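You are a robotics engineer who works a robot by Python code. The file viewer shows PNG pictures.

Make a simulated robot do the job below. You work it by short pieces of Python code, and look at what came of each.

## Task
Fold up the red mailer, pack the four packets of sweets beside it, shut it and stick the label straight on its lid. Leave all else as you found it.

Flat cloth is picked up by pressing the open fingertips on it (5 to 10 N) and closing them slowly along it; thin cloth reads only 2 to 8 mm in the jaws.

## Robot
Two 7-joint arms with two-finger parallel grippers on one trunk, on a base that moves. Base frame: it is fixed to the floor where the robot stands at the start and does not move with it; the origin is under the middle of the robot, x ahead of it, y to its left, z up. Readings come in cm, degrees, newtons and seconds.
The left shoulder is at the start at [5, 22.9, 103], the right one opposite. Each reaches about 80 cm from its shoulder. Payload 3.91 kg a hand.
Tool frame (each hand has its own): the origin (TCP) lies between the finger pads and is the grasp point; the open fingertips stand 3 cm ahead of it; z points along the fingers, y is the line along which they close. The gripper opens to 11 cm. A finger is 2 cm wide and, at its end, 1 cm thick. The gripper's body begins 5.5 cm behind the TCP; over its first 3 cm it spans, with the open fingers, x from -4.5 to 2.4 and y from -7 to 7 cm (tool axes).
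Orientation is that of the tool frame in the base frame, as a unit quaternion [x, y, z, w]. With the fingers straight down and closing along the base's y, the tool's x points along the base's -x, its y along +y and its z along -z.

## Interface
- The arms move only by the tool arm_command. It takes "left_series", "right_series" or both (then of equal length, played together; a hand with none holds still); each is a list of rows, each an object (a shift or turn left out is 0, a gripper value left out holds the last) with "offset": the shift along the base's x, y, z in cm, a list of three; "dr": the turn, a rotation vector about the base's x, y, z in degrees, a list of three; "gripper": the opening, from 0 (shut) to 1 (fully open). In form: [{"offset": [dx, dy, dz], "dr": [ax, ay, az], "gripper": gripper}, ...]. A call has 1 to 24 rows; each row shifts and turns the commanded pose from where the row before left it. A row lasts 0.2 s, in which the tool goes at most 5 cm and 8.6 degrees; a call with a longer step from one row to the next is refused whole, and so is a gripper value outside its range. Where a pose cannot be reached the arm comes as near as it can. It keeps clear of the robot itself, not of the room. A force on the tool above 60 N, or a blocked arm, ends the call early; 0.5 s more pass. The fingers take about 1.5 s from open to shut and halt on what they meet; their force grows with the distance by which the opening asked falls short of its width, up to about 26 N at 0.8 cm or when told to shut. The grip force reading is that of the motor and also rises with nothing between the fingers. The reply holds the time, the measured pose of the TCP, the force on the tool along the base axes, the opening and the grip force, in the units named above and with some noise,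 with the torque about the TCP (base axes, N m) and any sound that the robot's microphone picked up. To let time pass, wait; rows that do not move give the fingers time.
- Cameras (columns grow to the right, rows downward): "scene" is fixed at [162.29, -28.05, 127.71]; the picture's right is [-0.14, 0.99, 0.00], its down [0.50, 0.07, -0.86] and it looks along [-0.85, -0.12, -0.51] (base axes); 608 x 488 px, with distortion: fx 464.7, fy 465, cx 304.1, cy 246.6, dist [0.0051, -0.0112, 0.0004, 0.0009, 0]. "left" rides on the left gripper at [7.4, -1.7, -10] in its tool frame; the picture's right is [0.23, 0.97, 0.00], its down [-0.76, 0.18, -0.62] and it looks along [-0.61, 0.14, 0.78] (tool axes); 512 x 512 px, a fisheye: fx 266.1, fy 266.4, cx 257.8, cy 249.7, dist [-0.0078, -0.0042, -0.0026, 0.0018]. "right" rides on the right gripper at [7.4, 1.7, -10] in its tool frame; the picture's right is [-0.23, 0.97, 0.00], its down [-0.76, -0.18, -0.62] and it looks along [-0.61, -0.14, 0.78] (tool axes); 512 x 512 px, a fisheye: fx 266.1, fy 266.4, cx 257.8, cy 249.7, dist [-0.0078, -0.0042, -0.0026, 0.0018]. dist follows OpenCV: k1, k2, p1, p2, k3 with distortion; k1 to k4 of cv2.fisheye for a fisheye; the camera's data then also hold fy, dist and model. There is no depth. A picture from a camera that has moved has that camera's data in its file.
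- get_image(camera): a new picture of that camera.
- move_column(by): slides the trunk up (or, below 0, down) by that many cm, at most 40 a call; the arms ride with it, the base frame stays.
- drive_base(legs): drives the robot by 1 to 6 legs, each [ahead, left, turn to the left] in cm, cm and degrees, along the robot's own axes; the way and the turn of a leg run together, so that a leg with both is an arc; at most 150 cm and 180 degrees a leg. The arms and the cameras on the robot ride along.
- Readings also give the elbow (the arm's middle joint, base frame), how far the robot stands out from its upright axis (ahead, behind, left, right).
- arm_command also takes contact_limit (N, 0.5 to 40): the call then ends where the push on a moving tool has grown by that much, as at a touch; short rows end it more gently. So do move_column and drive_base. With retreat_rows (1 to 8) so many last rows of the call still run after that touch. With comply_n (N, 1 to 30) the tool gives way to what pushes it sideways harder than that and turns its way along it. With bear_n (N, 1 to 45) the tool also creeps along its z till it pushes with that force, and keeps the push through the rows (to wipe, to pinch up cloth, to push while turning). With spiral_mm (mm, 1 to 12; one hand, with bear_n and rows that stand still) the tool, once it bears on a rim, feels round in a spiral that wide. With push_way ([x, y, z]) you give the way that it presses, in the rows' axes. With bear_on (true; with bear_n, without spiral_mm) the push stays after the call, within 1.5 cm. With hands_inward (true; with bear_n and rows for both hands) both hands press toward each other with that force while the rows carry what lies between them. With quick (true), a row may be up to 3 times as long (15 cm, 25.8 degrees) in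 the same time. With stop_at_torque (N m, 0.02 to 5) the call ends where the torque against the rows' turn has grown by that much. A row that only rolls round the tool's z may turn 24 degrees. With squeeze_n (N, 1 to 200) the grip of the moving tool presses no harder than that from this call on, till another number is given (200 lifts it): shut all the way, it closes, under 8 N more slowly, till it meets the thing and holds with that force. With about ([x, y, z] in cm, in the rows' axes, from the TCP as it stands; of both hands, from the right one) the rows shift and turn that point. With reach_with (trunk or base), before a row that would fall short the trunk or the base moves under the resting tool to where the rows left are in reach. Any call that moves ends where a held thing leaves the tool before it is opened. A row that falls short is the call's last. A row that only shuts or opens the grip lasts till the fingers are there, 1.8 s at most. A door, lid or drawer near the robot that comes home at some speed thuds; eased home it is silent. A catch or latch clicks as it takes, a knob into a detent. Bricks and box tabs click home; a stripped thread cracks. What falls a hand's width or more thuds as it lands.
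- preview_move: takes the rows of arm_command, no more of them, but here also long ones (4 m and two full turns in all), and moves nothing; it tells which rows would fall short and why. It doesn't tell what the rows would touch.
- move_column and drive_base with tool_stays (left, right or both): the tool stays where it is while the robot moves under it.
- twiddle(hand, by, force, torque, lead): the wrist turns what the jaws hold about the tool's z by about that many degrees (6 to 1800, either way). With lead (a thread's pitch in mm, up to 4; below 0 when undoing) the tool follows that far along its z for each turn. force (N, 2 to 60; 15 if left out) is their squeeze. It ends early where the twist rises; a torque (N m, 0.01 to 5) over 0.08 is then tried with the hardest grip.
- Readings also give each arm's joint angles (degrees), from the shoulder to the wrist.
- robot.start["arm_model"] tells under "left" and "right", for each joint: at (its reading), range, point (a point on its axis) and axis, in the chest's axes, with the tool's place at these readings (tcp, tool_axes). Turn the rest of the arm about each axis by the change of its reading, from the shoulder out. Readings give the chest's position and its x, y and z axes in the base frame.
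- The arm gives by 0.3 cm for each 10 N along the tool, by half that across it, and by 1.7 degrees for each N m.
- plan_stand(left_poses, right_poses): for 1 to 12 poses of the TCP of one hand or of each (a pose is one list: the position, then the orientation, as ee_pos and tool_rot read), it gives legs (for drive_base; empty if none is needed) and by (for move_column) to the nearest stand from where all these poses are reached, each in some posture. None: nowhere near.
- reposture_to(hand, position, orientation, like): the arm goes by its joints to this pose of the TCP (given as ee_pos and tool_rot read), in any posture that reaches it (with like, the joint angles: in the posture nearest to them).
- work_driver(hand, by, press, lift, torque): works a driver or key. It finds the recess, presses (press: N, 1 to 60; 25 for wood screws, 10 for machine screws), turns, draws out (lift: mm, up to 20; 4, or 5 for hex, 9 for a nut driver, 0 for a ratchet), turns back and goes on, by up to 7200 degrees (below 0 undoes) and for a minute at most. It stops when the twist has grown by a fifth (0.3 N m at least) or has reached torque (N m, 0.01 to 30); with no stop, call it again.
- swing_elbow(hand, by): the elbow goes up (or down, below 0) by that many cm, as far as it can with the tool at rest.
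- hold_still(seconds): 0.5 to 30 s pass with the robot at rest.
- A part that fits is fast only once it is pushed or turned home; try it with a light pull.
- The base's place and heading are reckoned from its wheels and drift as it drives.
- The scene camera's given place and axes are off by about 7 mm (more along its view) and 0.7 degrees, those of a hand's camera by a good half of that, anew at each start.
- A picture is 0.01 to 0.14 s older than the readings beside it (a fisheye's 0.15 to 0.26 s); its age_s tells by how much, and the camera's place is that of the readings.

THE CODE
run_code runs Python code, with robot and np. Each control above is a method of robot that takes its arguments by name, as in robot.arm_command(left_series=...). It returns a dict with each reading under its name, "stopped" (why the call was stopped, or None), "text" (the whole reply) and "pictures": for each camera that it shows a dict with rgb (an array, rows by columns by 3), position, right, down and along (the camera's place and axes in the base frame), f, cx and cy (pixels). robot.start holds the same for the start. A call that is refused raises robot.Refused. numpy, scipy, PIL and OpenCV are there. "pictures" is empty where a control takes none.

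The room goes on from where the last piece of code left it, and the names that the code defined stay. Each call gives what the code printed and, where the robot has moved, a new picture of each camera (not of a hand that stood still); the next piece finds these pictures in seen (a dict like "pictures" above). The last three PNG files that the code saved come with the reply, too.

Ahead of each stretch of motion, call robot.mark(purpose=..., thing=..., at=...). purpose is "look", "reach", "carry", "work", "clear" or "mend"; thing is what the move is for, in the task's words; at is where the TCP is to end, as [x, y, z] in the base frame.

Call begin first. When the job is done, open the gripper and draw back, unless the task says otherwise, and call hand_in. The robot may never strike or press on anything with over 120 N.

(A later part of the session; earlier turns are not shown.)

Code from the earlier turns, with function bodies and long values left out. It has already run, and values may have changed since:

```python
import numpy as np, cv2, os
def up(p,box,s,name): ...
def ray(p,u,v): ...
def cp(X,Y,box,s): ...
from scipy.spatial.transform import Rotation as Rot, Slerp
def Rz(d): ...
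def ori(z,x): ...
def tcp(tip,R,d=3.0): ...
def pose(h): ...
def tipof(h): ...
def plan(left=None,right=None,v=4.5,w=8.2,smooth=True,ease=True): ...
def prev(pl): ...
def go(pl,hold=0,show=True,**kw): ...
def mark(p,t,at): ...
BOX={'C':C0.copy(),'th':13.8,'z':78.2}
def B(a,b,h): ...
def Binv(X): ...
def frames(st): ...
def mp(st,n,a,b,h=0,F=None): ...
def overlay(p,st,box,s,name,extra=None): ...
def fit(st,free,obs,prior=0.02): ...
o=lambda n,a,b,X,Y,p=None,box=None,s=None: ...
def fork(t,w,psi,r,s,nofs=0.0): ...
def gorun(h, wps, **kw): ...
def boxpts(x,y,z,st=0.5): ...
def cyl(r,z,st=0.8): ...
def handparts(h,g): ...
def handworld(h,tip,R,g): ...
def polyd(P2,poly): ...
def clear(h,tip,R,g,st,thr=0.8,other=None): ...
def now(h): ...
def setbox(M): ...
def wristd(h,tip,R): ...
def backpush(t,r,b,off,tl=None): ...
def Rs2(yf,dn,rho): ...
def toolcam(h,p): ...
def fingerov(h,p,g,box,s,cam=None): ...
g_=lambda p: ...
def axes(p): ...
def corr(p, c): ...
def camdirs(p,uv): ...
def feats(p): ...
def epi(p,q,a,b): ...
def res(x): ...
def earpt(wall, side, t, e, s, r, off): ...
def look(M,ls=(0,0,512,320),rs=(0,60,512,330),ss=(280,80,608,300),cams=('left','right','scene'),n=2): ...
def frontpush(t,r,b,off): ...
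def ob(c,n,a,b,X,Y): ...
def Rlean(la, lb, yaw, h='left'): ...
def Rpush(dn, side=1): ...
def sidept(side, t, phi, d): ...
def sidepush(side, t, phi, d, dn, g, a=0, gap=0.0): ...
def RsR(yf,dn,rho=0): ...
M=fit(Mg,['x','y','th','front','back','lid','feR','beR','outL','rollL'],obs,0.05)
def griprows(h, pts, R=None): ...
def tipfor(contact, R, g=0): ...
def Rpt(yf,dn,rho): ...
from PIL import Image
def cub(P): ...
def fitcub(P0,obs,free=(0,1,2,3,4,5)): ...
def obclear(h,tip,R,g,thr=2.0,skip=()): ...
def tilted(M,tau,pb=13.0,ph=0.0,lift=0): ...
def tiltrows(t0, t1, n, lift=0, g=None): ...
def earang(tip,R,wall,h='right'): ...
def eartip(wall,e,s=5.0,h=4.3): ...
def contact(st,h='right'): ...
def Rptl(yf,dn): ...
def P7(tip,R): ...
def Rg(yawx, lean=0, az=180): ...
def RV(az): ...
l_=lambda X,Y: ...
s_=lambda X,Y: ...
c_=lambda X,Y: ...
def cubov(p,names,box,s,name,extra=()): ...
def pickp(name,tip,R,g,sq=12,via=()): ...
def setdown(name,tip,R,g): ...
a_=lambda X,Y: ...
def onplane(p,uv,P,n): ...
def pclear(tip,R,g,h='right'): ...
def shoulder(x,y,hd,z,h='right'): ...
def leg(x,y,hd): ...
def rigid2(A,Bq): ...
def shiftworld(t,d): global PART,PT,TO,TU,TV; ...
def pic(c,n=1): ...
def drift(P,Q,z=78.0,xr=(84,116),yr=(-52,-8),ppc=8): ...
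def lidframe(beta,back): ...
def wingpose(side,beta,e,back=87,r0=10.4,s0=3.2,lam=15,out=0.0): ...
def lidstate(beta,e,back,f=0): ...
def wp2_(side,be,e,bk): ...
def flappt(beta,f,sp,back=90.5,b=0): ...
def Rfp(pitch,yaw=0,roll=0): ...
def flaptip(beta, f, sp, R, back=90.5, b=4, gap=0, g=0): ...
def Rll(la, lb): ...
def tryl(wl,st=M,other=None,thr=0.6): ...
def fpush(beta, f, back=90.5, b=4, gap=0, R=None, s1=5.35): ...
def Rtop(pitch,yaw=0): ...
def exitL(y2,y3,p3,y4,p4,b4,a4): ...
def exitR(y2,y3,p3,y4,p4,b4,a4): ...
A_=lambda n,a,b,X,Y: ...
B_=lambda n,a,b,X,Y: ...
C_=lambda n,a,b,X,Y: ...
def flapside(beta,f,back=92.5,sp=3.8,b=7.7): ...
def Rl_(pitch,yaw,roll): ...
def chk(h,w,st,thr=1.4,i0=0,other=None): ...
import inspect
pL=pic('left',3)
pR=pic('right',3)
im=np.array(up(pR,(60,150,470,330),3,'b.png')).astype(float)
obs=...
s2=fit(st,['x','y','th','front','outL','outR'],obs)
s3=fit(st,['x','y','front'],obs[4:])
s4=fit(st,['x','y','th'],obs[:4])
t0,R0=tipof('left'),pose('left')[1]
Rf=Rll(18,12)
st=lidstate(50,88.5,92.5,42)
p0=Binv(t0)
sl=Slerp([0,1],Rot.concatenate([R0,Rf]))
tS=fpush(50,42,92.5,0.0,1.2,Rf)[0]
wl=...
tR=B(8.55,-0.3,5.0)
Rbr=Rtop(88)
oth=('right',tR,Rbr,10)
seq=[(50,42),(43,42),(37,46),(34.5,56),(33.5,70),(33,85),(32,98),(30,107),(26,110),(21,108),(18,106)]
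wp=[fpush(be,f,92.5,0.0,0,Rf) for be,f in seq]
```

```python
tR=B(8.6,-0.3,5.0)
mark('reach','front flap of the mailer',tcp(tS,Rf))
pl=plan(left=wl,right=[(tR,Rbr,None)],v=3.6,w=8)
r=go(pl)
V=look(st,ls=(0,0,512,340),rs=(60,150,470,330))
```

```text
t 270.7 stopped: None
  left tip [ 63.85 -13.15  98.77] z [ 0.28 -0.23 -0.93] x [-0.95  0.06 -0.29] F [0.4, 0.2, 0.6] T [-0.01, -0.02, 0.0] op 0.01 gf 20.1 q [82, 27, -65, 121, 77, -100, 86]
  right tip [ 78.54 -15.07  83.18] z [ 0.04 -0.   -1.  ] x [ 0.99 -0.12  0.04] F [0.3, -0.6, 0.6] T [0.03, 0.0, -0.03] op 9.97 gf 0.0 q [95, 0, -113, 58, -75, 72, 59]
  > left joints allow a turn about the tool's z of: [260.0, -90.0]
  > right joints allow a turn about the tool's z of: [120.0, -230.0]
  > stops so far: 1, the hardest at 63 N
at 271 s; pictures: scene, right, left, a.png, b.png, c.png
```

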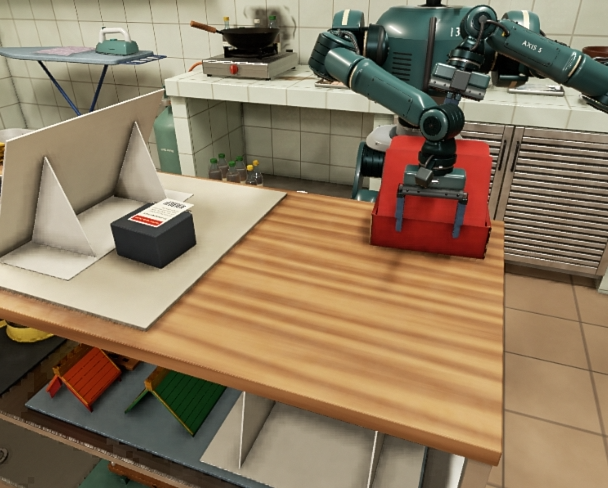

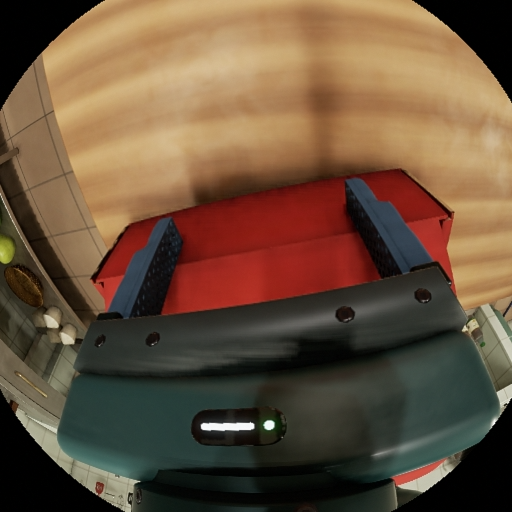

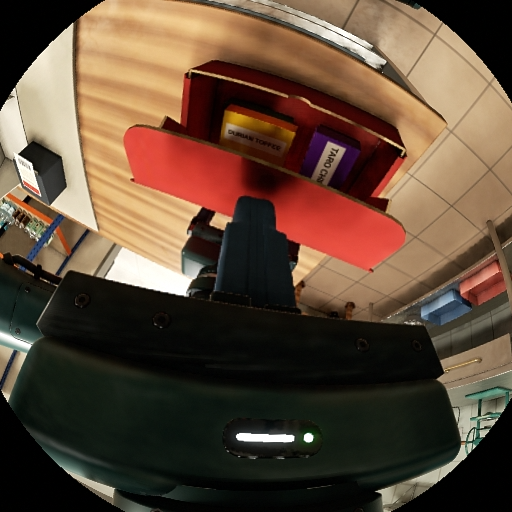

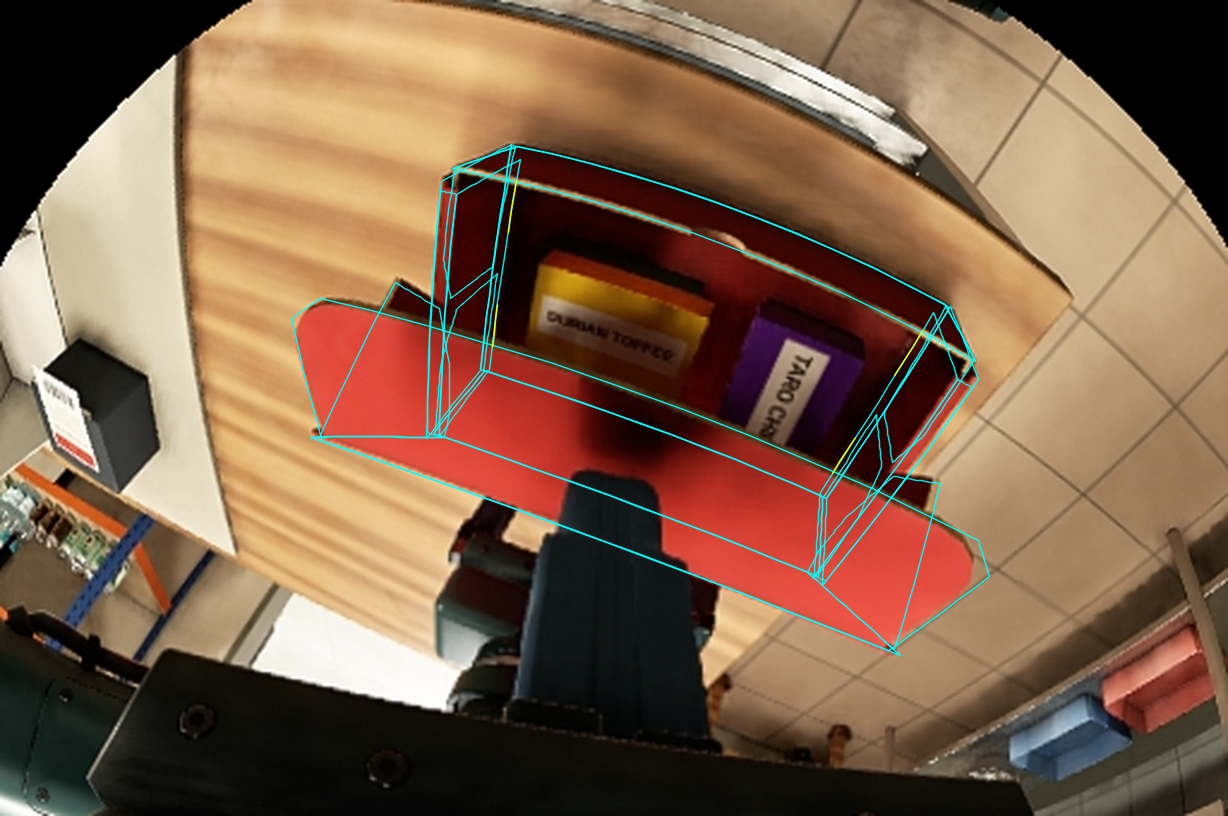

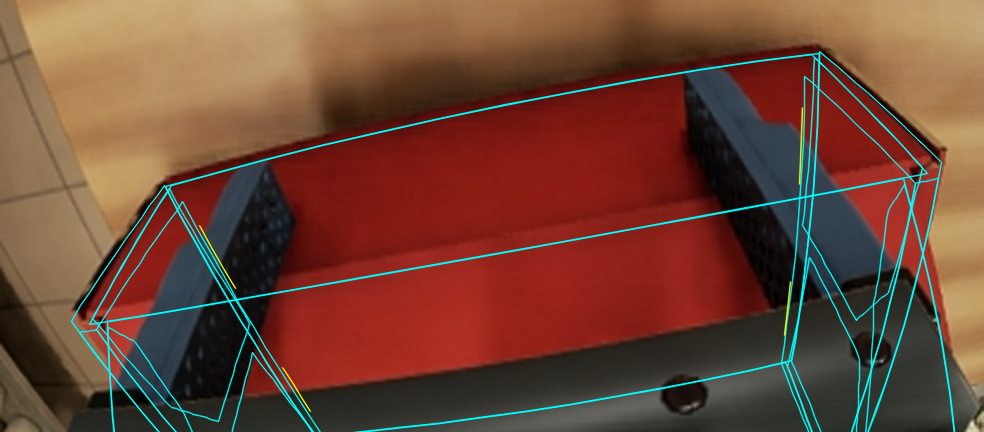

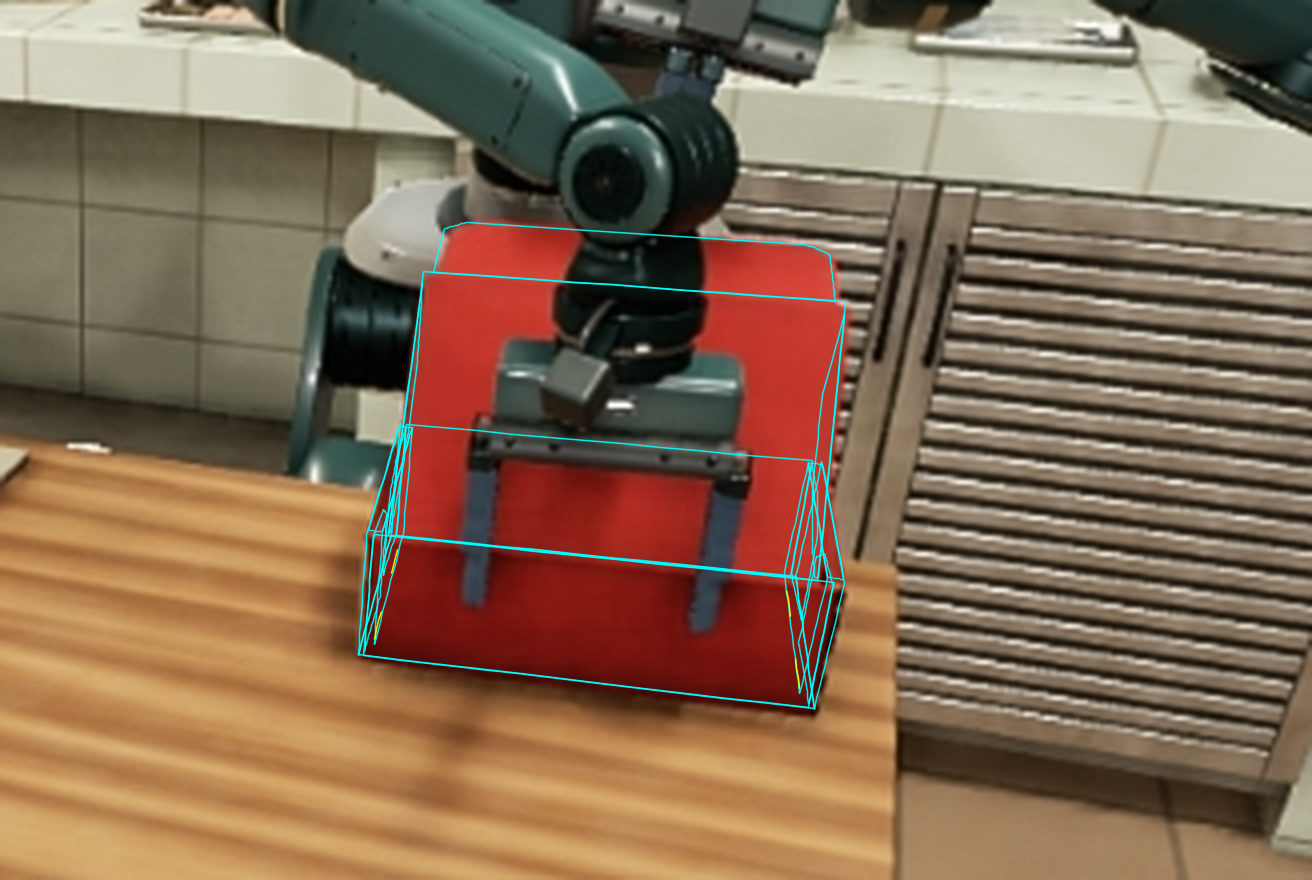

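```python
seq=[(50,42),(43,42),(37,46),(34.5,56),(33.5,70),(33,85),(32,98),(30.5,106)]
wp=[fpush(be,f,92,0.0,0,Rf) for be,f in seq]
mark('work','front flap of the mailer',tcp(wp[-1][0],Rf))
r=go(plan(left=[(t,R,None) for t,R,g in wp],v=1.1,w=8),contact_limit=14)
st=lidstate(30.5,88.5,92,106)
V=look(st,ls=(100,20,460,280),cams=('left','scene'))
```

```text
t 275.6 stopped: None
  left tip [ 62.43 -12.78  89.13] z [ 0.27 -0.23 -0.93] x [-0.95  0.06 -0.29] F [-3.5, -0.6, 2.7] T [-0.05, 0.04, -0.01] op 0.01 gf 20.6 q [71, 31, -75, 126, 63, -91, 88]
  right tip [ 78.55 -15.08  83.21] z [ 0.04 -0.   -1.  ] x [ 0.99 -0.13  0.04] F [3.0, -0.7, 0.1] T [0.02, -0.02, -0.07] op 9.97 gf 0.0 q [95, 0, -113, 58, -75, 72, 59]
  > left joints allow a turn about the tool's z of: [270.0, -100.0]
  > stops so far: 1, the hardest at 63 N
at 276 s; pictures: scene, left, a.png, c.png
```

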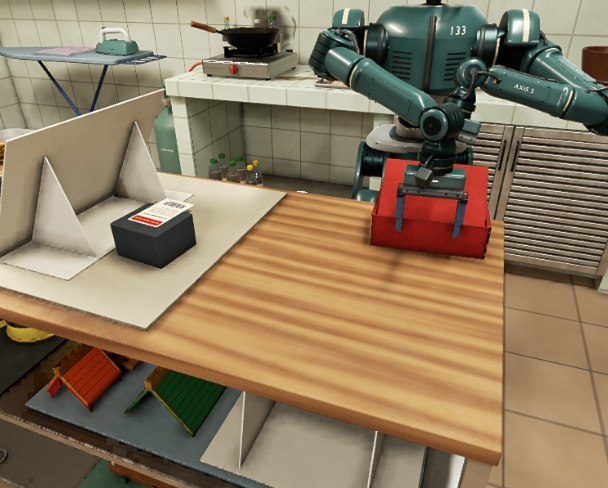

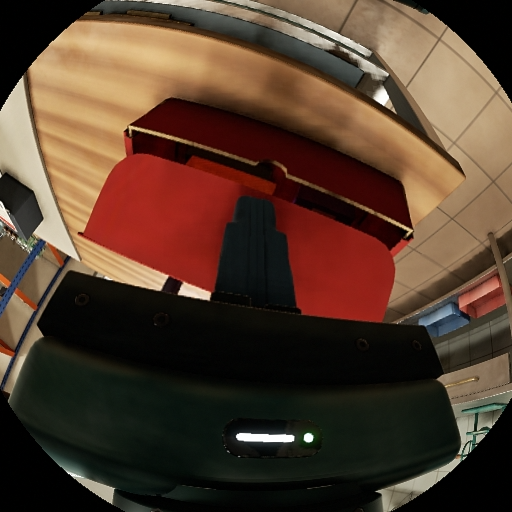

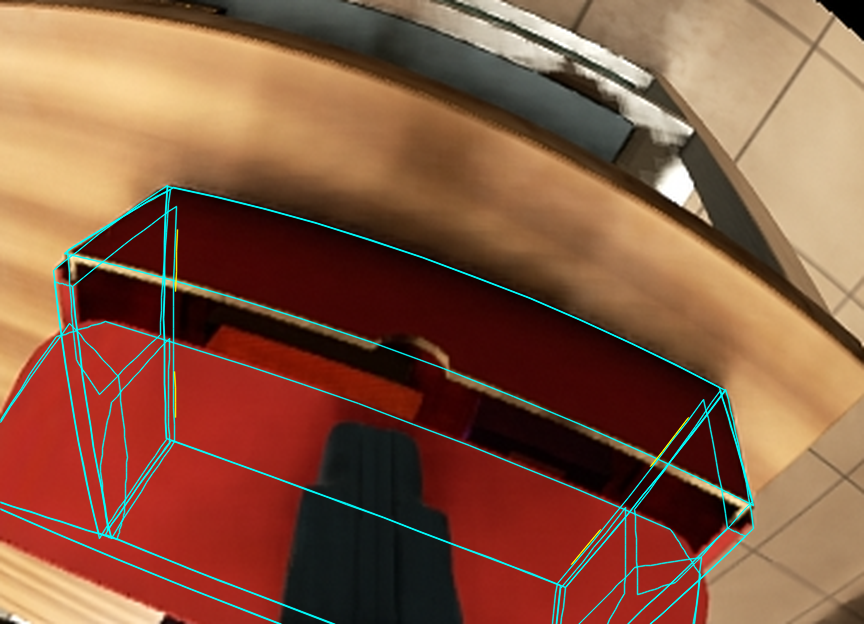

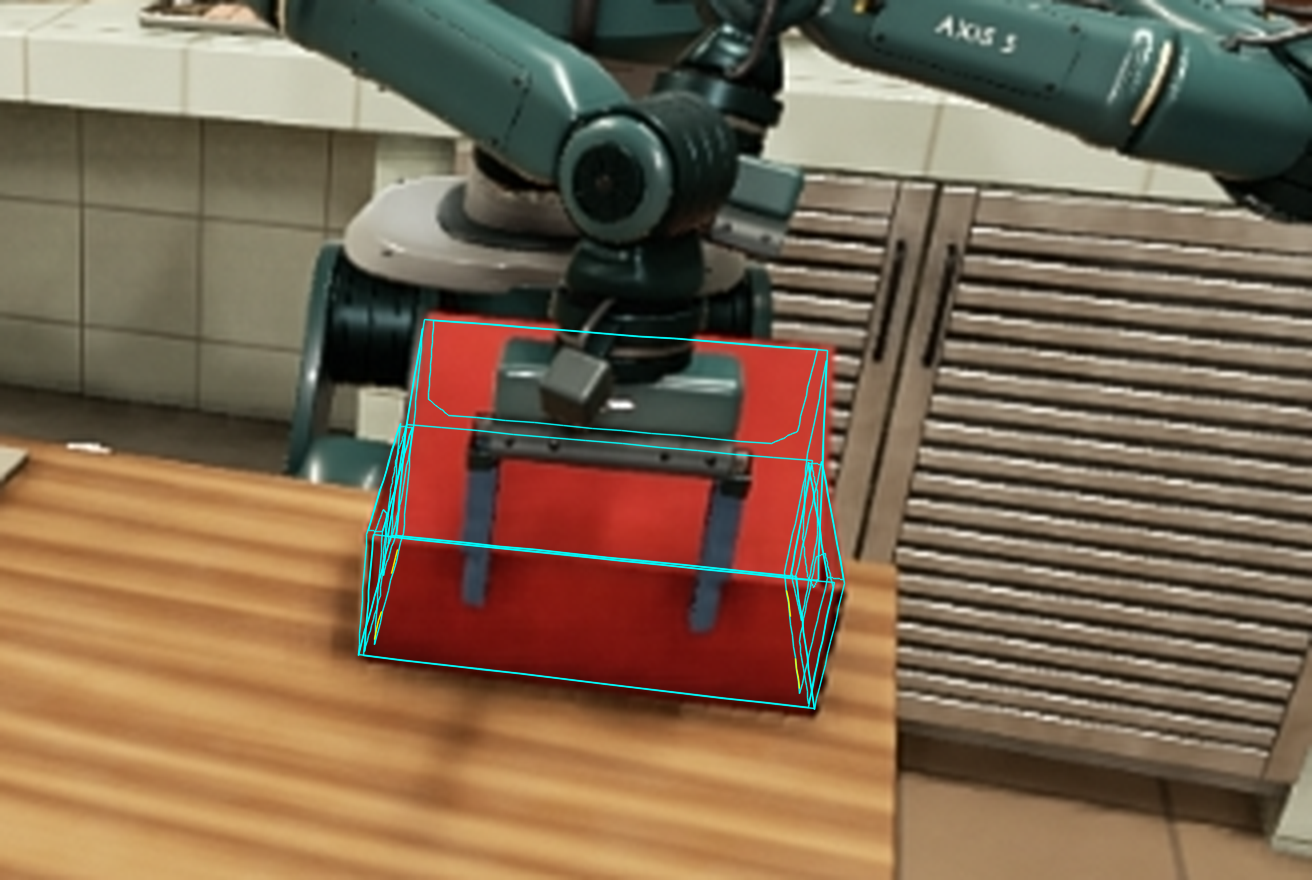

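```python
V=look(st,ls=(40,80,450,360),cams=('left',))
im=np.array(up(V['left'],(40,80,450,360),3,'b.png')).astype(float)
Image.fromarray((255*(im/255)**0.8).astype(np.uint8)).save('b.png')
print(Binv(tipof('left')),Binv(V['left']['position']))
```

```text
[-7.53  0.06 10.91] [-18.42   0.8   21.07]
at 276 s; pictures: a.png, b.png
```

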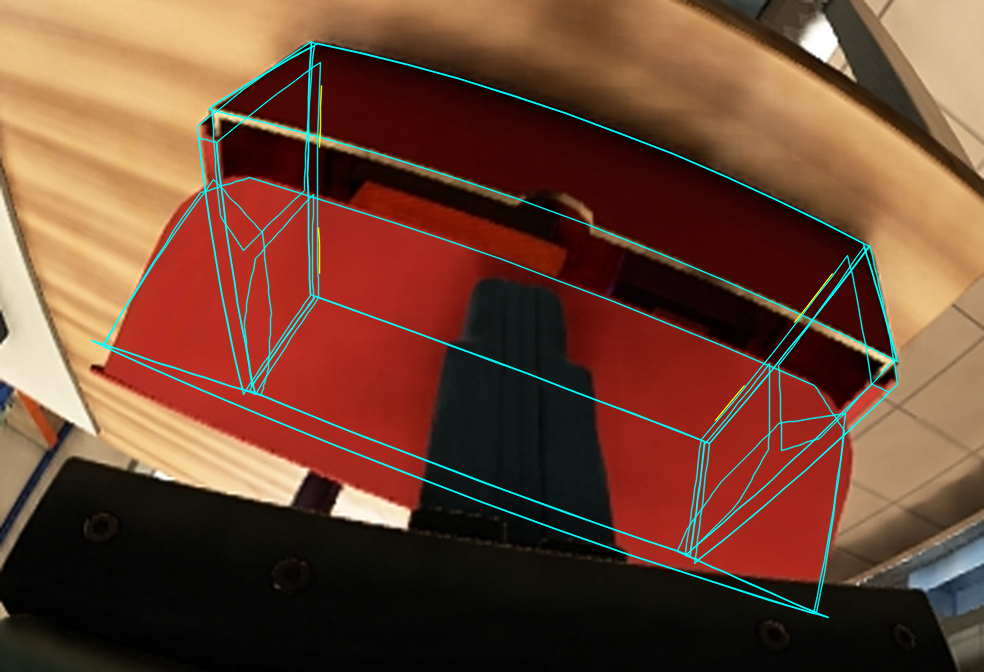

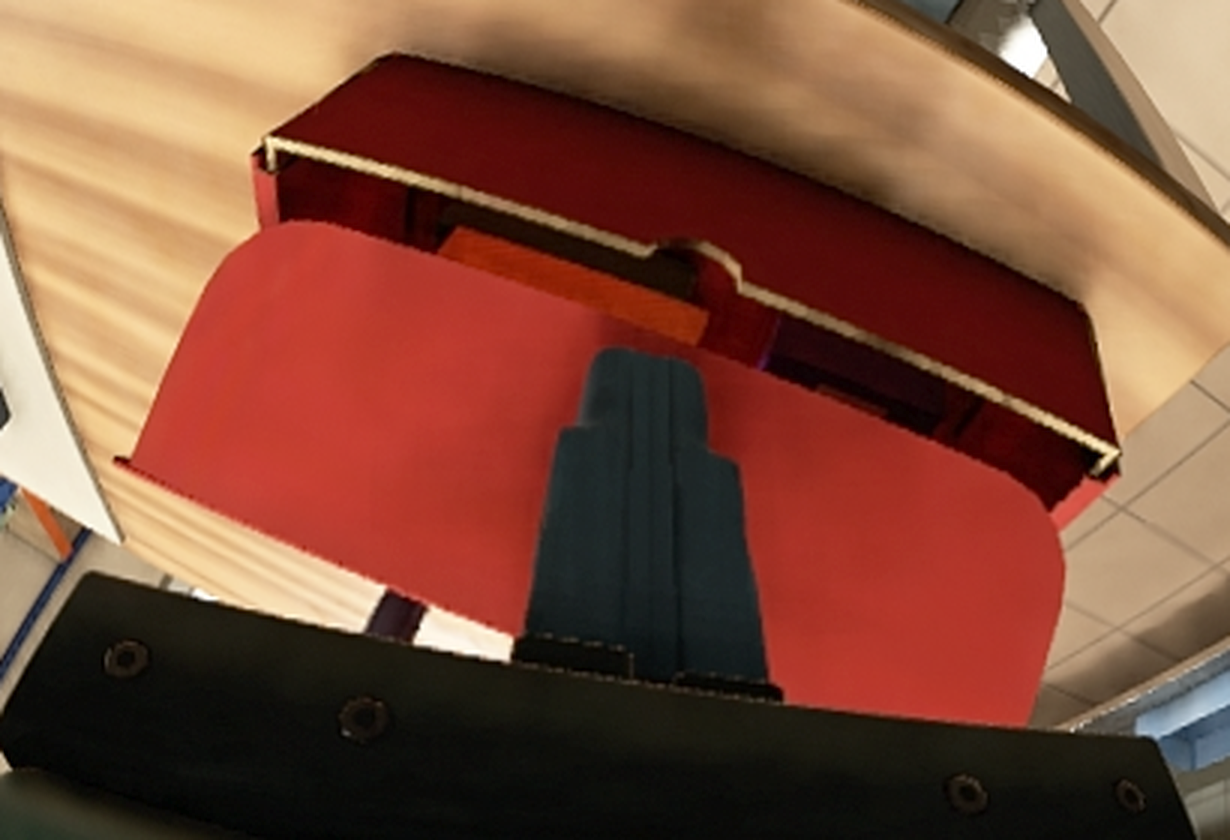

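```python
p=V['left'];c=Binv(p['position'])
def rb(X,Y):
    d=ray(p,*cp(X,Y,(40,80),3));d=d[-1] if isinstance(d,tuple) else d
    return Rz(-BOX['th']).apply(d)
for nm,XY in dict(cornerR=(113,460),crease=(300,548),crease2=(500,632),tip1=(435,252),tip2=(765,372),tip3=(935,440),wall1=(440,194),wall2=(935,372)).items():
    d=rb(*XY);print(nm,'slope dh/da',round(d[2]/d[0],4),'at b=-10.5',(c+d*(-10.5-c[1])/d[1]).round(2))
d=rb(300,548)
for back in(90,92):
  for be in(30,31,32,33,34):
    H,rh,sh=lidframe(be,back);K=H+14.5*rh
    print(back,be,K.round(2),round((K[2]-c[2])/(K[0]-c[0]),4),[(f,flappt(be,f,6.35,back)[0].round(2)[[0,2]].tolist(),round((flappt(be,f,6.35,back)[0][2]-c[2])/(flappt(be,f,6.35,back)[0][0]-c[0]),3)) for f in (100,106,112)])
```

```text
cornerR slope dh/da -0.4524 at b=-10.5 [ -4.47 -10.5   14.76]
crease slope dh/da -0.4494 at b=-10.5 [  7.62 -10.5    9.37]
crease2 slope dh/da -0.4471 at b=-10.5 [ 77.85 -10.5  -21.97]
tip1 slope dh/da -1.1312 at b=-10.5 [  2.23 -10.5   -2.29]
tip2 slope dh/da -1.1217 at b=-10.5 [-102.3   -10.5   115.16]
tip3 slope dh/da -1.1257 at b=-10.5 [-41.28 -10.5   46.8 ]
wall1 slope dh/da -1.3173 at b=-10.5 [ -0.55 -10.5   -2.47]
wall2 slope dh/da -1.3279 at b=-10.5 [-41.57 -10.5   51.81]
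90 30 [-5.16  0.   14.3 ] -0.5104 [(100, [-7.24, 8.28], np.float64(-1.144)), (106, [-6.61, 8.09], np.float64(-1.099)), (112, [-5.95, 7.96], np.float64(-1.051))]
90 31 [-5.03  0.   14.52] -0.4893 [(100, [-7.22, 8.54], np.float64(-1.119)), (106, [-6.59, 8.33], np.float64(-1.076)), (112, [-5.94, 8.19], np.float64(-1.031))]
90 32 [-4.9   0.   14.73] -0.4685 [(100, [-7.19, 8.79], np.float64(-1.093)), (106, [-6.56, 8.58], np.float64(-1.053)), (112, [-5.91, 8.43], np.float64(-1.011))]
90 33 [-4.76  0.   14.95] -0.4482 [(100, [-7.16, 9.05], np.float64(-1.067)), (106, [-6.53, 8.82], np.float64(-1.03)), (112, [-5.89, 8.66], np.float64(-0.99))]
90 34 [-4.62  0.   15.16] -0.4284 [(100, [-7.12, 9.3], np.float64(-1.041)), (106, [-6.5, 9.06], np.float64(-1.007)), (112, [-5.86, 8.89], np.float64(-0.969))]
92 30 [-5.4  0.  14.3] -0.5204 [(100, [-7.49, 8.28], np.float64(-1.17)), (106, [-6.85, 8.08], np.float64(-1.123)), (112, [-6.2, 7.96], np.float64(-1.073))]
92 31 [-5.27  0.   14.51] -0.4987 [(100, [-7.46, 8.53], np.float64(-1.144)), (106, [-6.83, 8.33], np.float64(-1.1)), (112, [-6.18, 8.19], np.float64(-1.052))]
92 32 [-5.14  0.   14.73] -0.4775 [(100, [-7.44, 8.79], np.float64(-1.118)), (106, [-6.81, 8.57], np.float64(-1.076)), (112, [-6.16, 8.42], np.float64(-1.032))]
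92 33 [-5.01  0.   14.94] -0.4568 [(100, [-7.4, 9.04], np.float64(-1.092)), (106, [-6.78, 8.82], np.float64(-1.053)), (112, [-6.13, 8.66], np.float64(-1.01))]
92 34 [-4.87  0.   15.15] -0.4365 [(100, [-7.37, 9.3], np.float64(-1.065)), (106, [-6.75, 9.06], np.float64(-1.029)), (112, [-6.1, 8.89], np.float64(-0.989))]
at 276 s; pictures: none, as the robot has not moved
```

```python
print(Binv(fpush(33,97,90,0,0,Rf,s1=5.95)[0]),Binv(tipof('left')))
seq=[(33,103),(31.5,109),(28,111),(23,109),(18.5,106)]
wp=[fpush(be,f,90,0.0,0,Rf,s1=5.95) for be,f in seq]
for (be,f),w in zip(seq,wp): print(be,f,Binv(w[0]).round(2),flappt(be,f,6.45,90)[0].round(2))
mark('work','front flap of the mailer',tcp(wp[-1][0],Rf))
r=go(plan(left=[(t,R,None) for t,R,g in wp],v=0.6,w=8),contact_limit=8)
print(Binv(tipof('left')))
st=lidstate(19,88.5,90,106)
V=look(st,ls=(40,80,450,360),cams=('left','scene'))
```

```text
[-7.63  0.   11.03] [-7.53  0.06 10.91]
33 103 [-7.22  0.   10.82] [-6.88  0.    8.83]
31.5 109 [-6.89  0.   10.31] [-6.27  0.    8.28]
28 111 [-6.92  0.    9.45] [-6.1   0.    7.41]
23 109 [-7.23 -0.    8.29] [-6.31  0.    6.24]
18.5 106 [-7.52  0.    7.22] [-6.54  0.    5.18]
t 277.8 stopped: None
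  left tip [ 62.56 -12.93  85.34] z [ 0.28 -0.23 -0.93] x [-0.95  0.05 -0.3 ] F [-0.6, -1.6, 1.0] T [0.12, -0.04, 0.01] op 0.01 gf 20.5 q [67, 31, -78, 125, 56, -88, 87]
  right tip [ 78.56 -15.08  83.21] z [ 0.04 -0.   -1.  ] x [ 0.99 -0.12  0.04] F [1.3, -0.9, 1.7] T [-0.01, 0.0, 0.01] op 9.97 gf 0.1 q [95, 0, -113, 58, -75, 72, 59]
  > left joints allow a turn about the tool's z of: [300.0, -110.0]
  > stops so far: 1, the hardest at 63 N
[-7.39 -0.07  7.12]
at 278 s; pictures: scene, left, a.png, c.png
```

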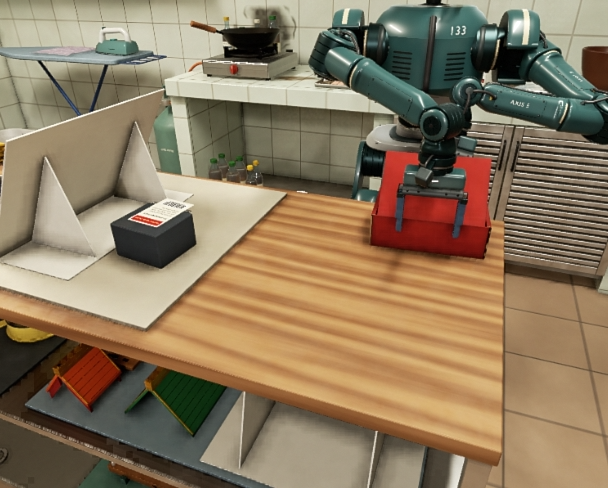

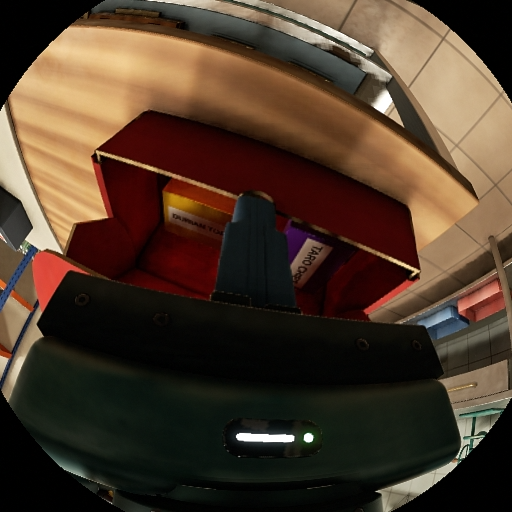

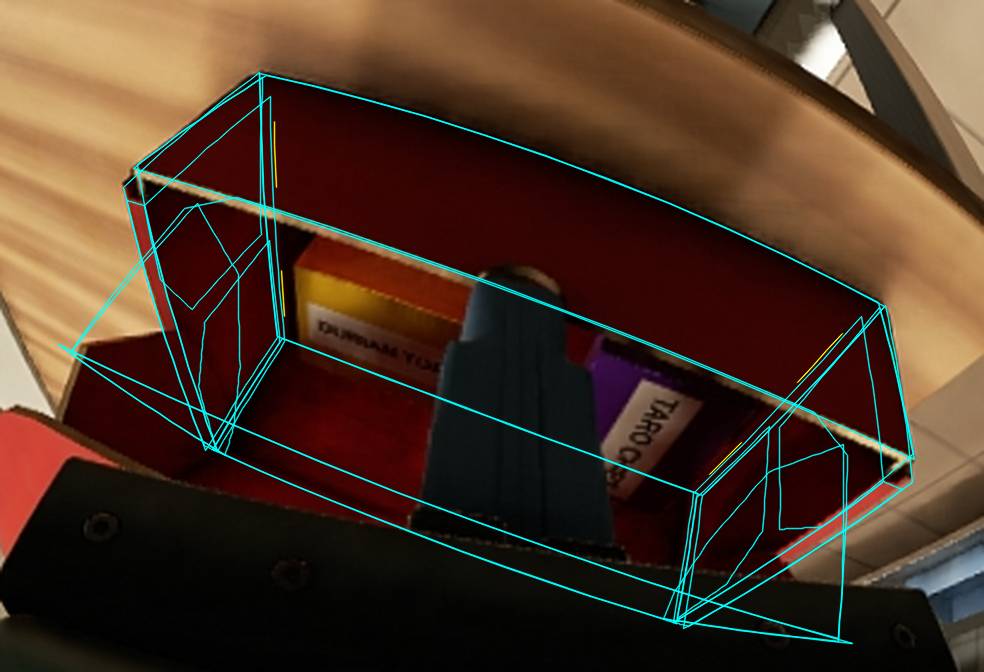

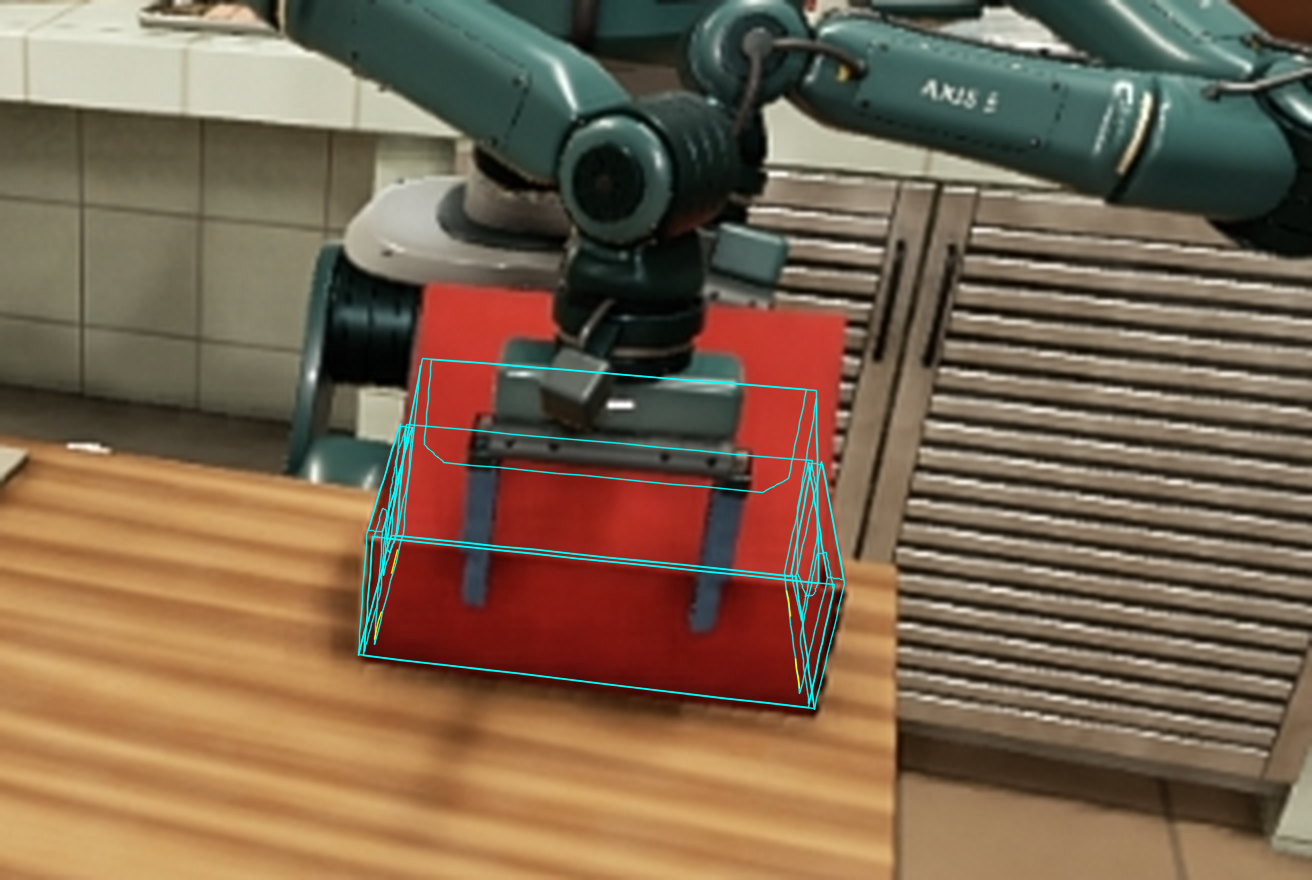

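```python
st=lidstate(44,88.5,92,70)
V=look(st,ls=(0,80,450,400),cams=('left','scene'))
obs=[ob('scene','lid',28.85,-10.5,422,283),ob('scene','lid',28.85,10.5,845,314)]
s2=fit(st,['lid'],obs);print('beta',180-92-s2['lid'])
for f in (50,60,70,80,90):
    print(f,clear(*now('left'),lidstate(180-92-s2['lid'],88.5,92,f),thr=1.5))
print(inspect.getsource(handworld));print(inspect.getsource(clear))
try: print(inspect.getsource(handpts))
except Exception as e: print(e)
```

```text
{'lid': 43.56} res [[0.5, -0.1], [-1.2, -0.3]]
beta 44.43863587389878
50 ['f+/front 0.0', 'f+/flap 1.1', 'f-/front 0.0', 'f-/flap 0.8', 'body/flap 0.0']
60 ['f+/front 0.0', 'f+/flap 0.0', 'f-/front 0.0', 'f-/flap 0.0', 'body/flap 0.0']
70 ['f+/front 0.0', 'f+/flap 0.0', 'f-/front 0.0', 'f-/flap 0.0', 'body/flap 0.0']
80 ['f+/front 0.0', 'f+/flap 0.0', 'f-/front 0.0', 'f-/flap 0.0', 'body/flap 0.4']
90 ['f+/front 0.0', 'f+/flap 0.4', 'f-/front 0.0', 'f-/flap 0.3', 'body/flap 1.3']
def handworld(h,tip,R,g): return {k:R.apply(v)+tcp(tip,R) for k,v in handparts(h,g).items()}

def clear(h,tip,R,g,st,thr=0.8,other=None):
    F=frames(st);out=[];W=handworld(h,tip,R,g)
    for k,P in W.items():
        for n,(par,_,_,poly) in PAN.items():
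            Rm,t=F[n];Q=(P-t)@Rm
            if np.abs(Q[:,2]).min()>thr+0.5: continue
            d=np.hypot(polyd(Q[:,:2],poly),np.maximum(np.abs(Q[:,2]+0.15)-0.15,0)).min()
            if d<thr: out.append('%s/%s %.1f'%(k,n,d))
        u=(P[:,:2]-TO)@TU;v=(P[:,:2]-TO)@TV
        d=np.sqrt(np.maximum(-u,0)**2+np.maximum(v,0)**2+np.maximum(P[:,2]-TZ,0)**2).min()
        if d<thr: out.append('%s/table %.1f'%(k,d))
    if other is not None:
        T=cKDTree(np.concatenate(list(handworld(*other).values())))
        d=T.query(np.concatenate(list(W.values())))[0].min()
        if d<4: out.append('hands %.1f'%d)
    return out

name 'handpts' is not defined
at 278 s; pictures: a.png, c.png
```

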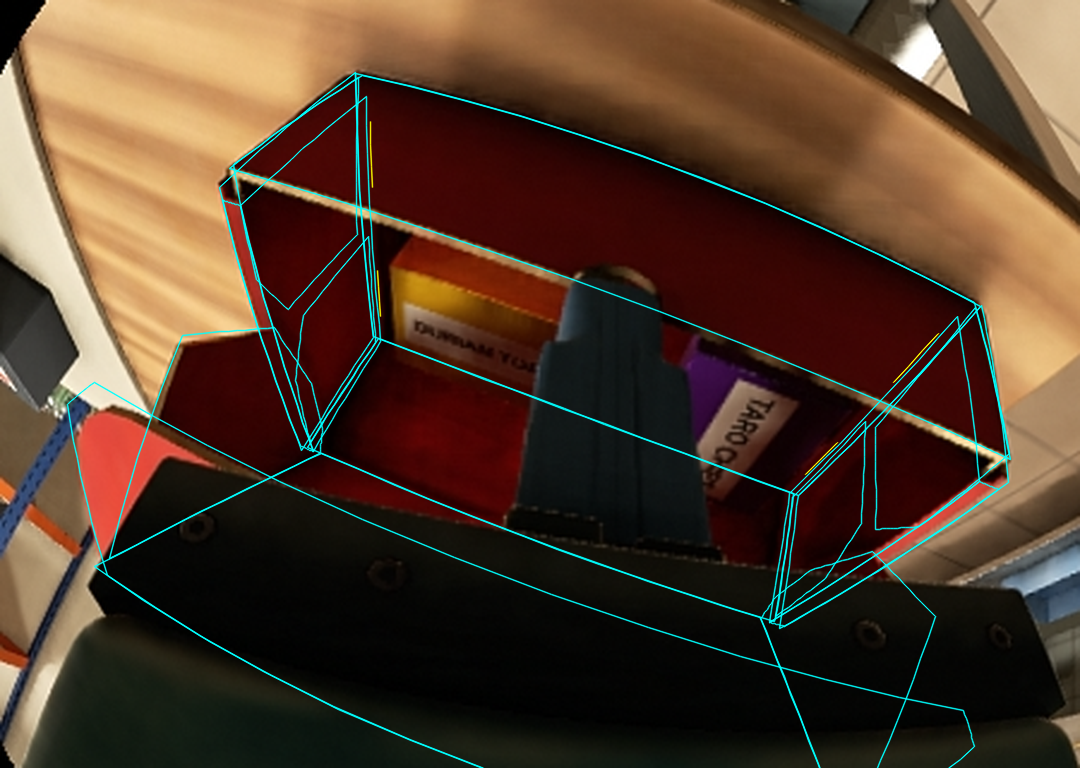

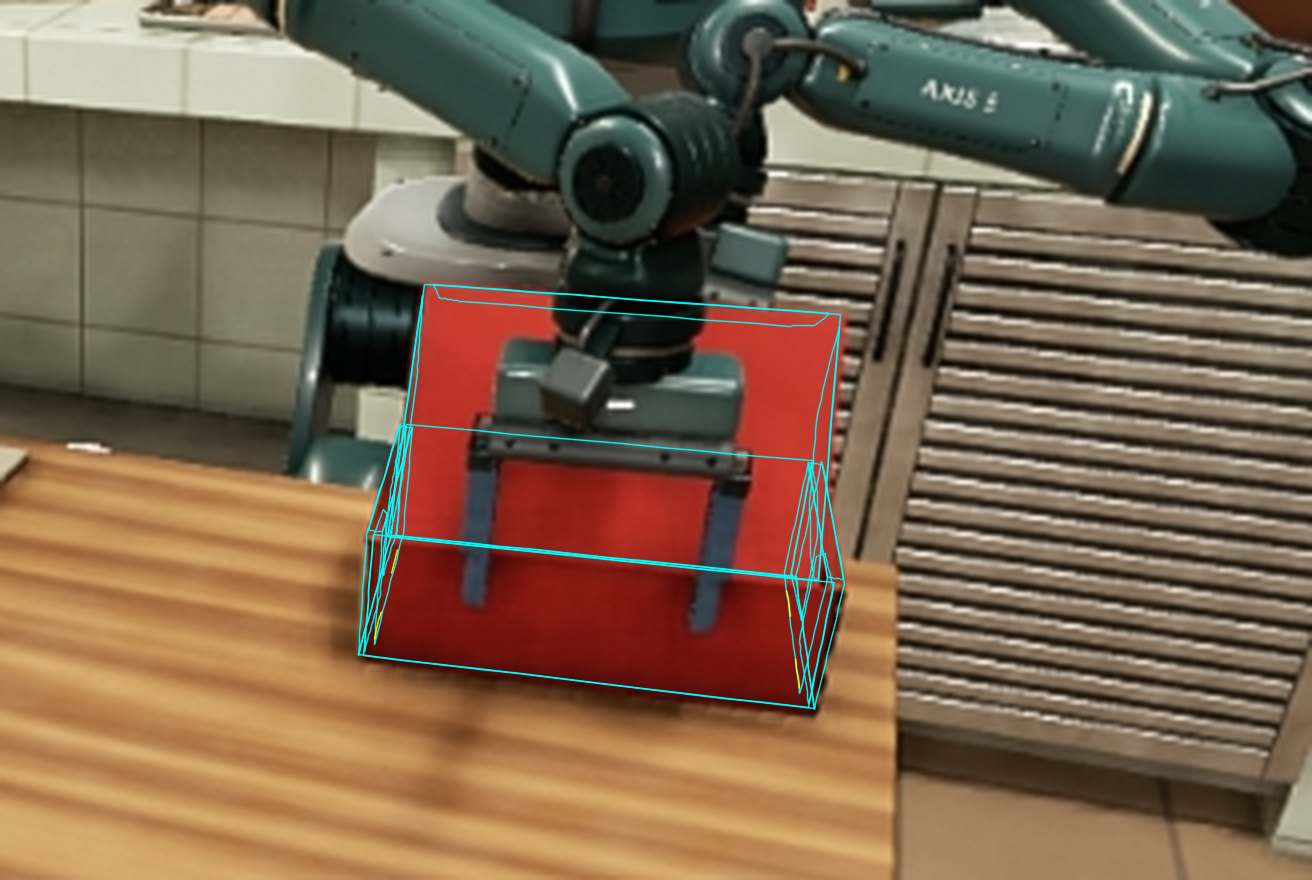

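```python
def RVg(t,lb=6):
    z=np.array([np.sin(np.radians(t)),0,-np.cos(np.radians(t))]);y=np.array([np.cos(np.radians(t)),0,np.sin(np.radians(t))])
    return Rz(BOX['th'])*Rot.from_rotvec(-y*np.radians(lb))*ori(z,[0,1,0])
print(RVg(16).apply([0,0,1]),RVg(16).apply([1,0,0]),RVg(16).apply([0,1,0]))
def vpose(be,f,s2,t,g,back=90,gap=0,b=0):
    P,e,n=flappt(be,f,s2,back,b);P2=P+(0.25+gap)*n;u=np.array([np.cos(np.radians(t)),0,np.sin(np.radians(t))])
    H,rh,sh=lidframe(be,back);P1=P2+g*u
    return B(*(P2+g/2*u)),RVg(t),g,-(P1-H)@sh-0.25,(P1-H)@rh,P2
for be,f,t in[(44.5,56,14),(38,62,14),(34,75,14),(33,92,14),(32,104,14),(31,112,15),(24,112,22),(17,110,29)]:
    o=vpose(be,f,3.3,t,4.0);print(be,f,Binv(o[0]).round(2),'far finger over lid %.2f at r %.1f'%o[3:5],o[5].round(2),'flap tip',flappt(be,f,6.45,90)[0].round(2),wristd('left',o[0],o[1]))
```

```text
[ 0.26 -0.14 -0.96] [ 0.15  0.98 -0.1 ] [ 0.95 -0.12  0.28]
44.5 56 [-4.21  0.   17.21] far finger over lid 0.56 at r 14.4 [-6.15  0.   16.73] flap tip [-9.19  0.   15.86] 36.7
38 62 [-5.12  0.   15.29] far finger over lid 0.11 at r 13.7 [-7.06  0.   14.8 ] flap tip [-9.84  0.   13.29] 35.6
34 75 [-5.25 -0.   13.61] far finger over lid -0.40 at r 12.8 [-7.19  0.   13.13] flap tip [-9.41  0.   10.87] 35.4
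33 92 [-4.65  0.   12.68] far finger over lid -0.63 at r 11.8 [-6.59  0.   12.19] flap tip [-8.    0.    9.36] 35.9
32 104 [-4.13 -0.   12.1 ] far finger over lid -0.64 at r 11.1 [-6.07  0.   11.62] flap tip [-6.81  0.    8.55] 36.4
31 112 [-3.77 -0.   11.76] far finger over lid -0.53 at r 10.6 [-5.71  0.   11.25] flap tip [-5.95  0.    8.1 ] 36.4
24 112 [-4.27 -0.   10.37] far finger over lid -0.53 at r 10.6 [-6.12  0.    9.62] flap tip [-5.98  0.    6.46] 33.7
17 110 [-4.7  -0.    8.92] far finger over lid -0.56 at r 10.7 [-6.45  0.    7.95] flap tip [-6.03  0.    4.82] 31.6
at 278 s; pictures: none, as the robot has not moved
```

```python
G=4.8
st=lidstate(45,88.5,91,52)
R0=pose('left')[1];R1=RVg(12);sl=Slerp([0,1],Rot.concatenate([R0,R1]))
o=vpose(45,52,3.3,12,G,91,gap=1.4);tA=o[0];print(Binv(tA),o[3:])
wl=[(B(-9.2,0,8.4),R0,0),(B(-12.3,0,11.2),sl(0.08),0),(B(-12.8,0,16.0),sl(0.35),0.3),(B(-10.8,0,19.6),sl(0.62),2.0),(B(-6.5,0,20.2),sl(0.88),4.0),(tA,R1,G)]
oth=now('right')
chk('left',wl,st,thr=1.5,other=oth)
seq=[(45,52,12),(39,58,13),(35,72,14),(33.5,90,14),(32,104,14.5),(31,112,15)]
wp=[vpose(be,f,3.3,t,G) for be,f,t in seq]
seq2=[(27,112,19),(22,112,24),(17,109,28)]
wq=[vpose(be,f,3.3,t,G) for be,f,t in seq2]
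for s,w in zip(seq+seq2,wp+wq): print(s,Binv(w[0]).round(2),round(w[3],2),round(w[4],1),clear('left',w[0],w[1],G,lidstate(s[0],88.5,90,s[1]),thr=1.0,other=oth))
prev(plan(left=wl+[w[:3] for w in wp+wq]))
```

```text
[-4.03  0.   18.97] (np.float64(2.1910246735231858), np.float64(15.117633243953632), array([-6.38,  0.  , 18.47]))
  left minw 27.1 maxw 37.5 [(0, ['f+/front 0.0', 'f+/flap 1.0', 'f-/front 0.0', 'f-/flap 0.7', 'body/flap 0.0']), (20, ['f+/front 1.2', 'f+/flap 1.3', 'f-/front 1.4', 'f-/flap 1.2', 'body/flap 0.0']), (40, ['body/flap 1.4']), (580, ['hands 3.5']), (599, ['f-/flap 1.2', 'hands 2.8'])]
  rows 13 | every row is in reach
(45, 52, 12) [-3.74 -0.   17.58] 1.33 14.0 ['f-/flap 0.0', 'hands 2.6']
(39, 58, 13) [-4.65  0.   15.81] 0.87 13.4 ['f+/lid 0.8', 'f-/flap 0.0', 'hands 3.7']
(35, 72, 14) [-4.85  0.   14.1 ] 0.31 12.5 ['f+/lid 0.2', 'f-/flap 0.0']
(33.5, 90, 14) [-4.31  0.   12.96] -0.01 11.4 ['f+/lid 0.0', 'f-/flap 0.0', 'hands 3.8']
(32, 104, 14.5) [-3.75  0.   12.22] -0.03 10.5 ['f+/lid 0.0', 'f-/flap 0.0', 'hands 3.5']
(31, 112, 15) [-3.39 -0.   11.87] 0.05 10.1 ['f+/lid 0.0', 'f-/flap 0.0', 'hands 3.3']
(27, 112, 19) [-3.7 -0.  11.1] 0.05 10.1 ['f+/lid 0.0', 'f-/flap 0.0']
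(22, 112, 24) [-4.01 -0.   10.12] 0.05 10.1 ['f+/lid 0.0', 'f-/flap 0.0']
(17, 109, 28) [-4.39  0.    9.08] -0.06 10.2 ['f+/lid 0.0', 'f-/front 0.8', 'f-/flap 0.0']
rows 17 | every row is in reach
at 278 s; pictures: scene
```

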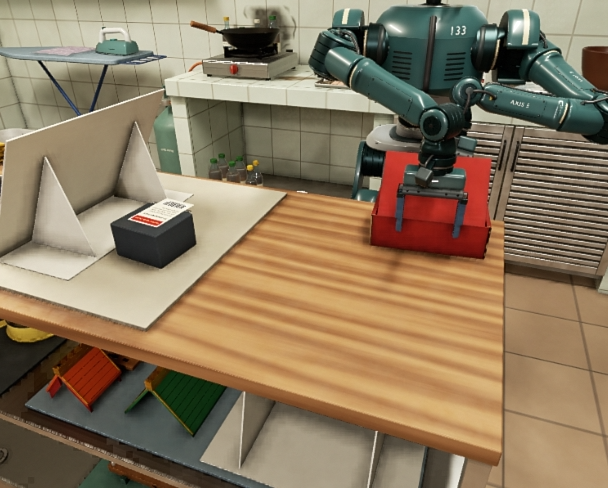

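```python
G=4.6
R1=RVg(17);sl=Slerp([0,1],Rot.concatenate([R0,R1]))
o=vpose(46,52,3.3,17,G,91,gap=1.5);tA=o[0];print(Binv(tA),o[3:])
wl=[(B(-9.2,0,8.4),R0,0),(B(-12.5,0,11.2),sl(0.08),0),(B(-13.0,0,16.0),sl(0.35),0.3),(B(-11.2,0,20.0),sl(0.62),2.0),(B(-7,0,20.8),sl(0.88),4.0),(tA,R1,G)]
chk('left',wl,lidstate(46,88.5,91,52),thr=1.5,other=oth)
mark('mend','front flap of the mailer',tcp(tA,R1))
r=go(plan(left=wl,v=2.4,w=8))
st=lidstate(45,88.5,91,52)
V=look(st,ls=(0,0,512,340),cams=('left','scene'))
```

```text
[-3.99  0.   19.48] (np.float64(2.3256021061842125), np.float64(15.722345388584522), array([-6.19,  0.  , 18.8 ]))
  left minw 26.8 maxw 35.9 [(0, ['f+/front 0.0', 'f+/flap 1.3', 'f-/front 0.0', 'f-/flap 1.0', 'body/flap 0.0']), (20, ['f+/front 1.2', 'f-/front 1.4', 'f-/flap 1.4', 'body/flap 0.0']), (599, ['f-/flap 1.2', 'hands 3.6'])]
  rows 13 | every row is in reach
t 281.5 stopped: None
  left tip [ 65.83 -13.36  97.73] z [ 0.27 -0.14 -0.95] x [ 0.15  0.98 -0.1 ] F [-0.7, 0.6, 0.1] T [0.0, 0.01, 0.0] op 4.62 gf 0.0 q [89, 25, -74, 114, 79, -97, -8]
  right tip [ 78.55 -15.08  83.18] z [ 0.04 -0.   -1.  ] x [ 0.99 -0.12  0.04] F [0.5, -0.7, -1.0] T [0.02, 0.02, -0.03] op 9.97 gf 0.0 q [95, 0, -113, 58, -75, 72, 59]
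  > left joints allow a turn about the tool's z of: [160.0, -180.0]
  > stops so far: 1, the hardest at 63 N
at 282 s; pictures: scene, left, a.png, c.png
```

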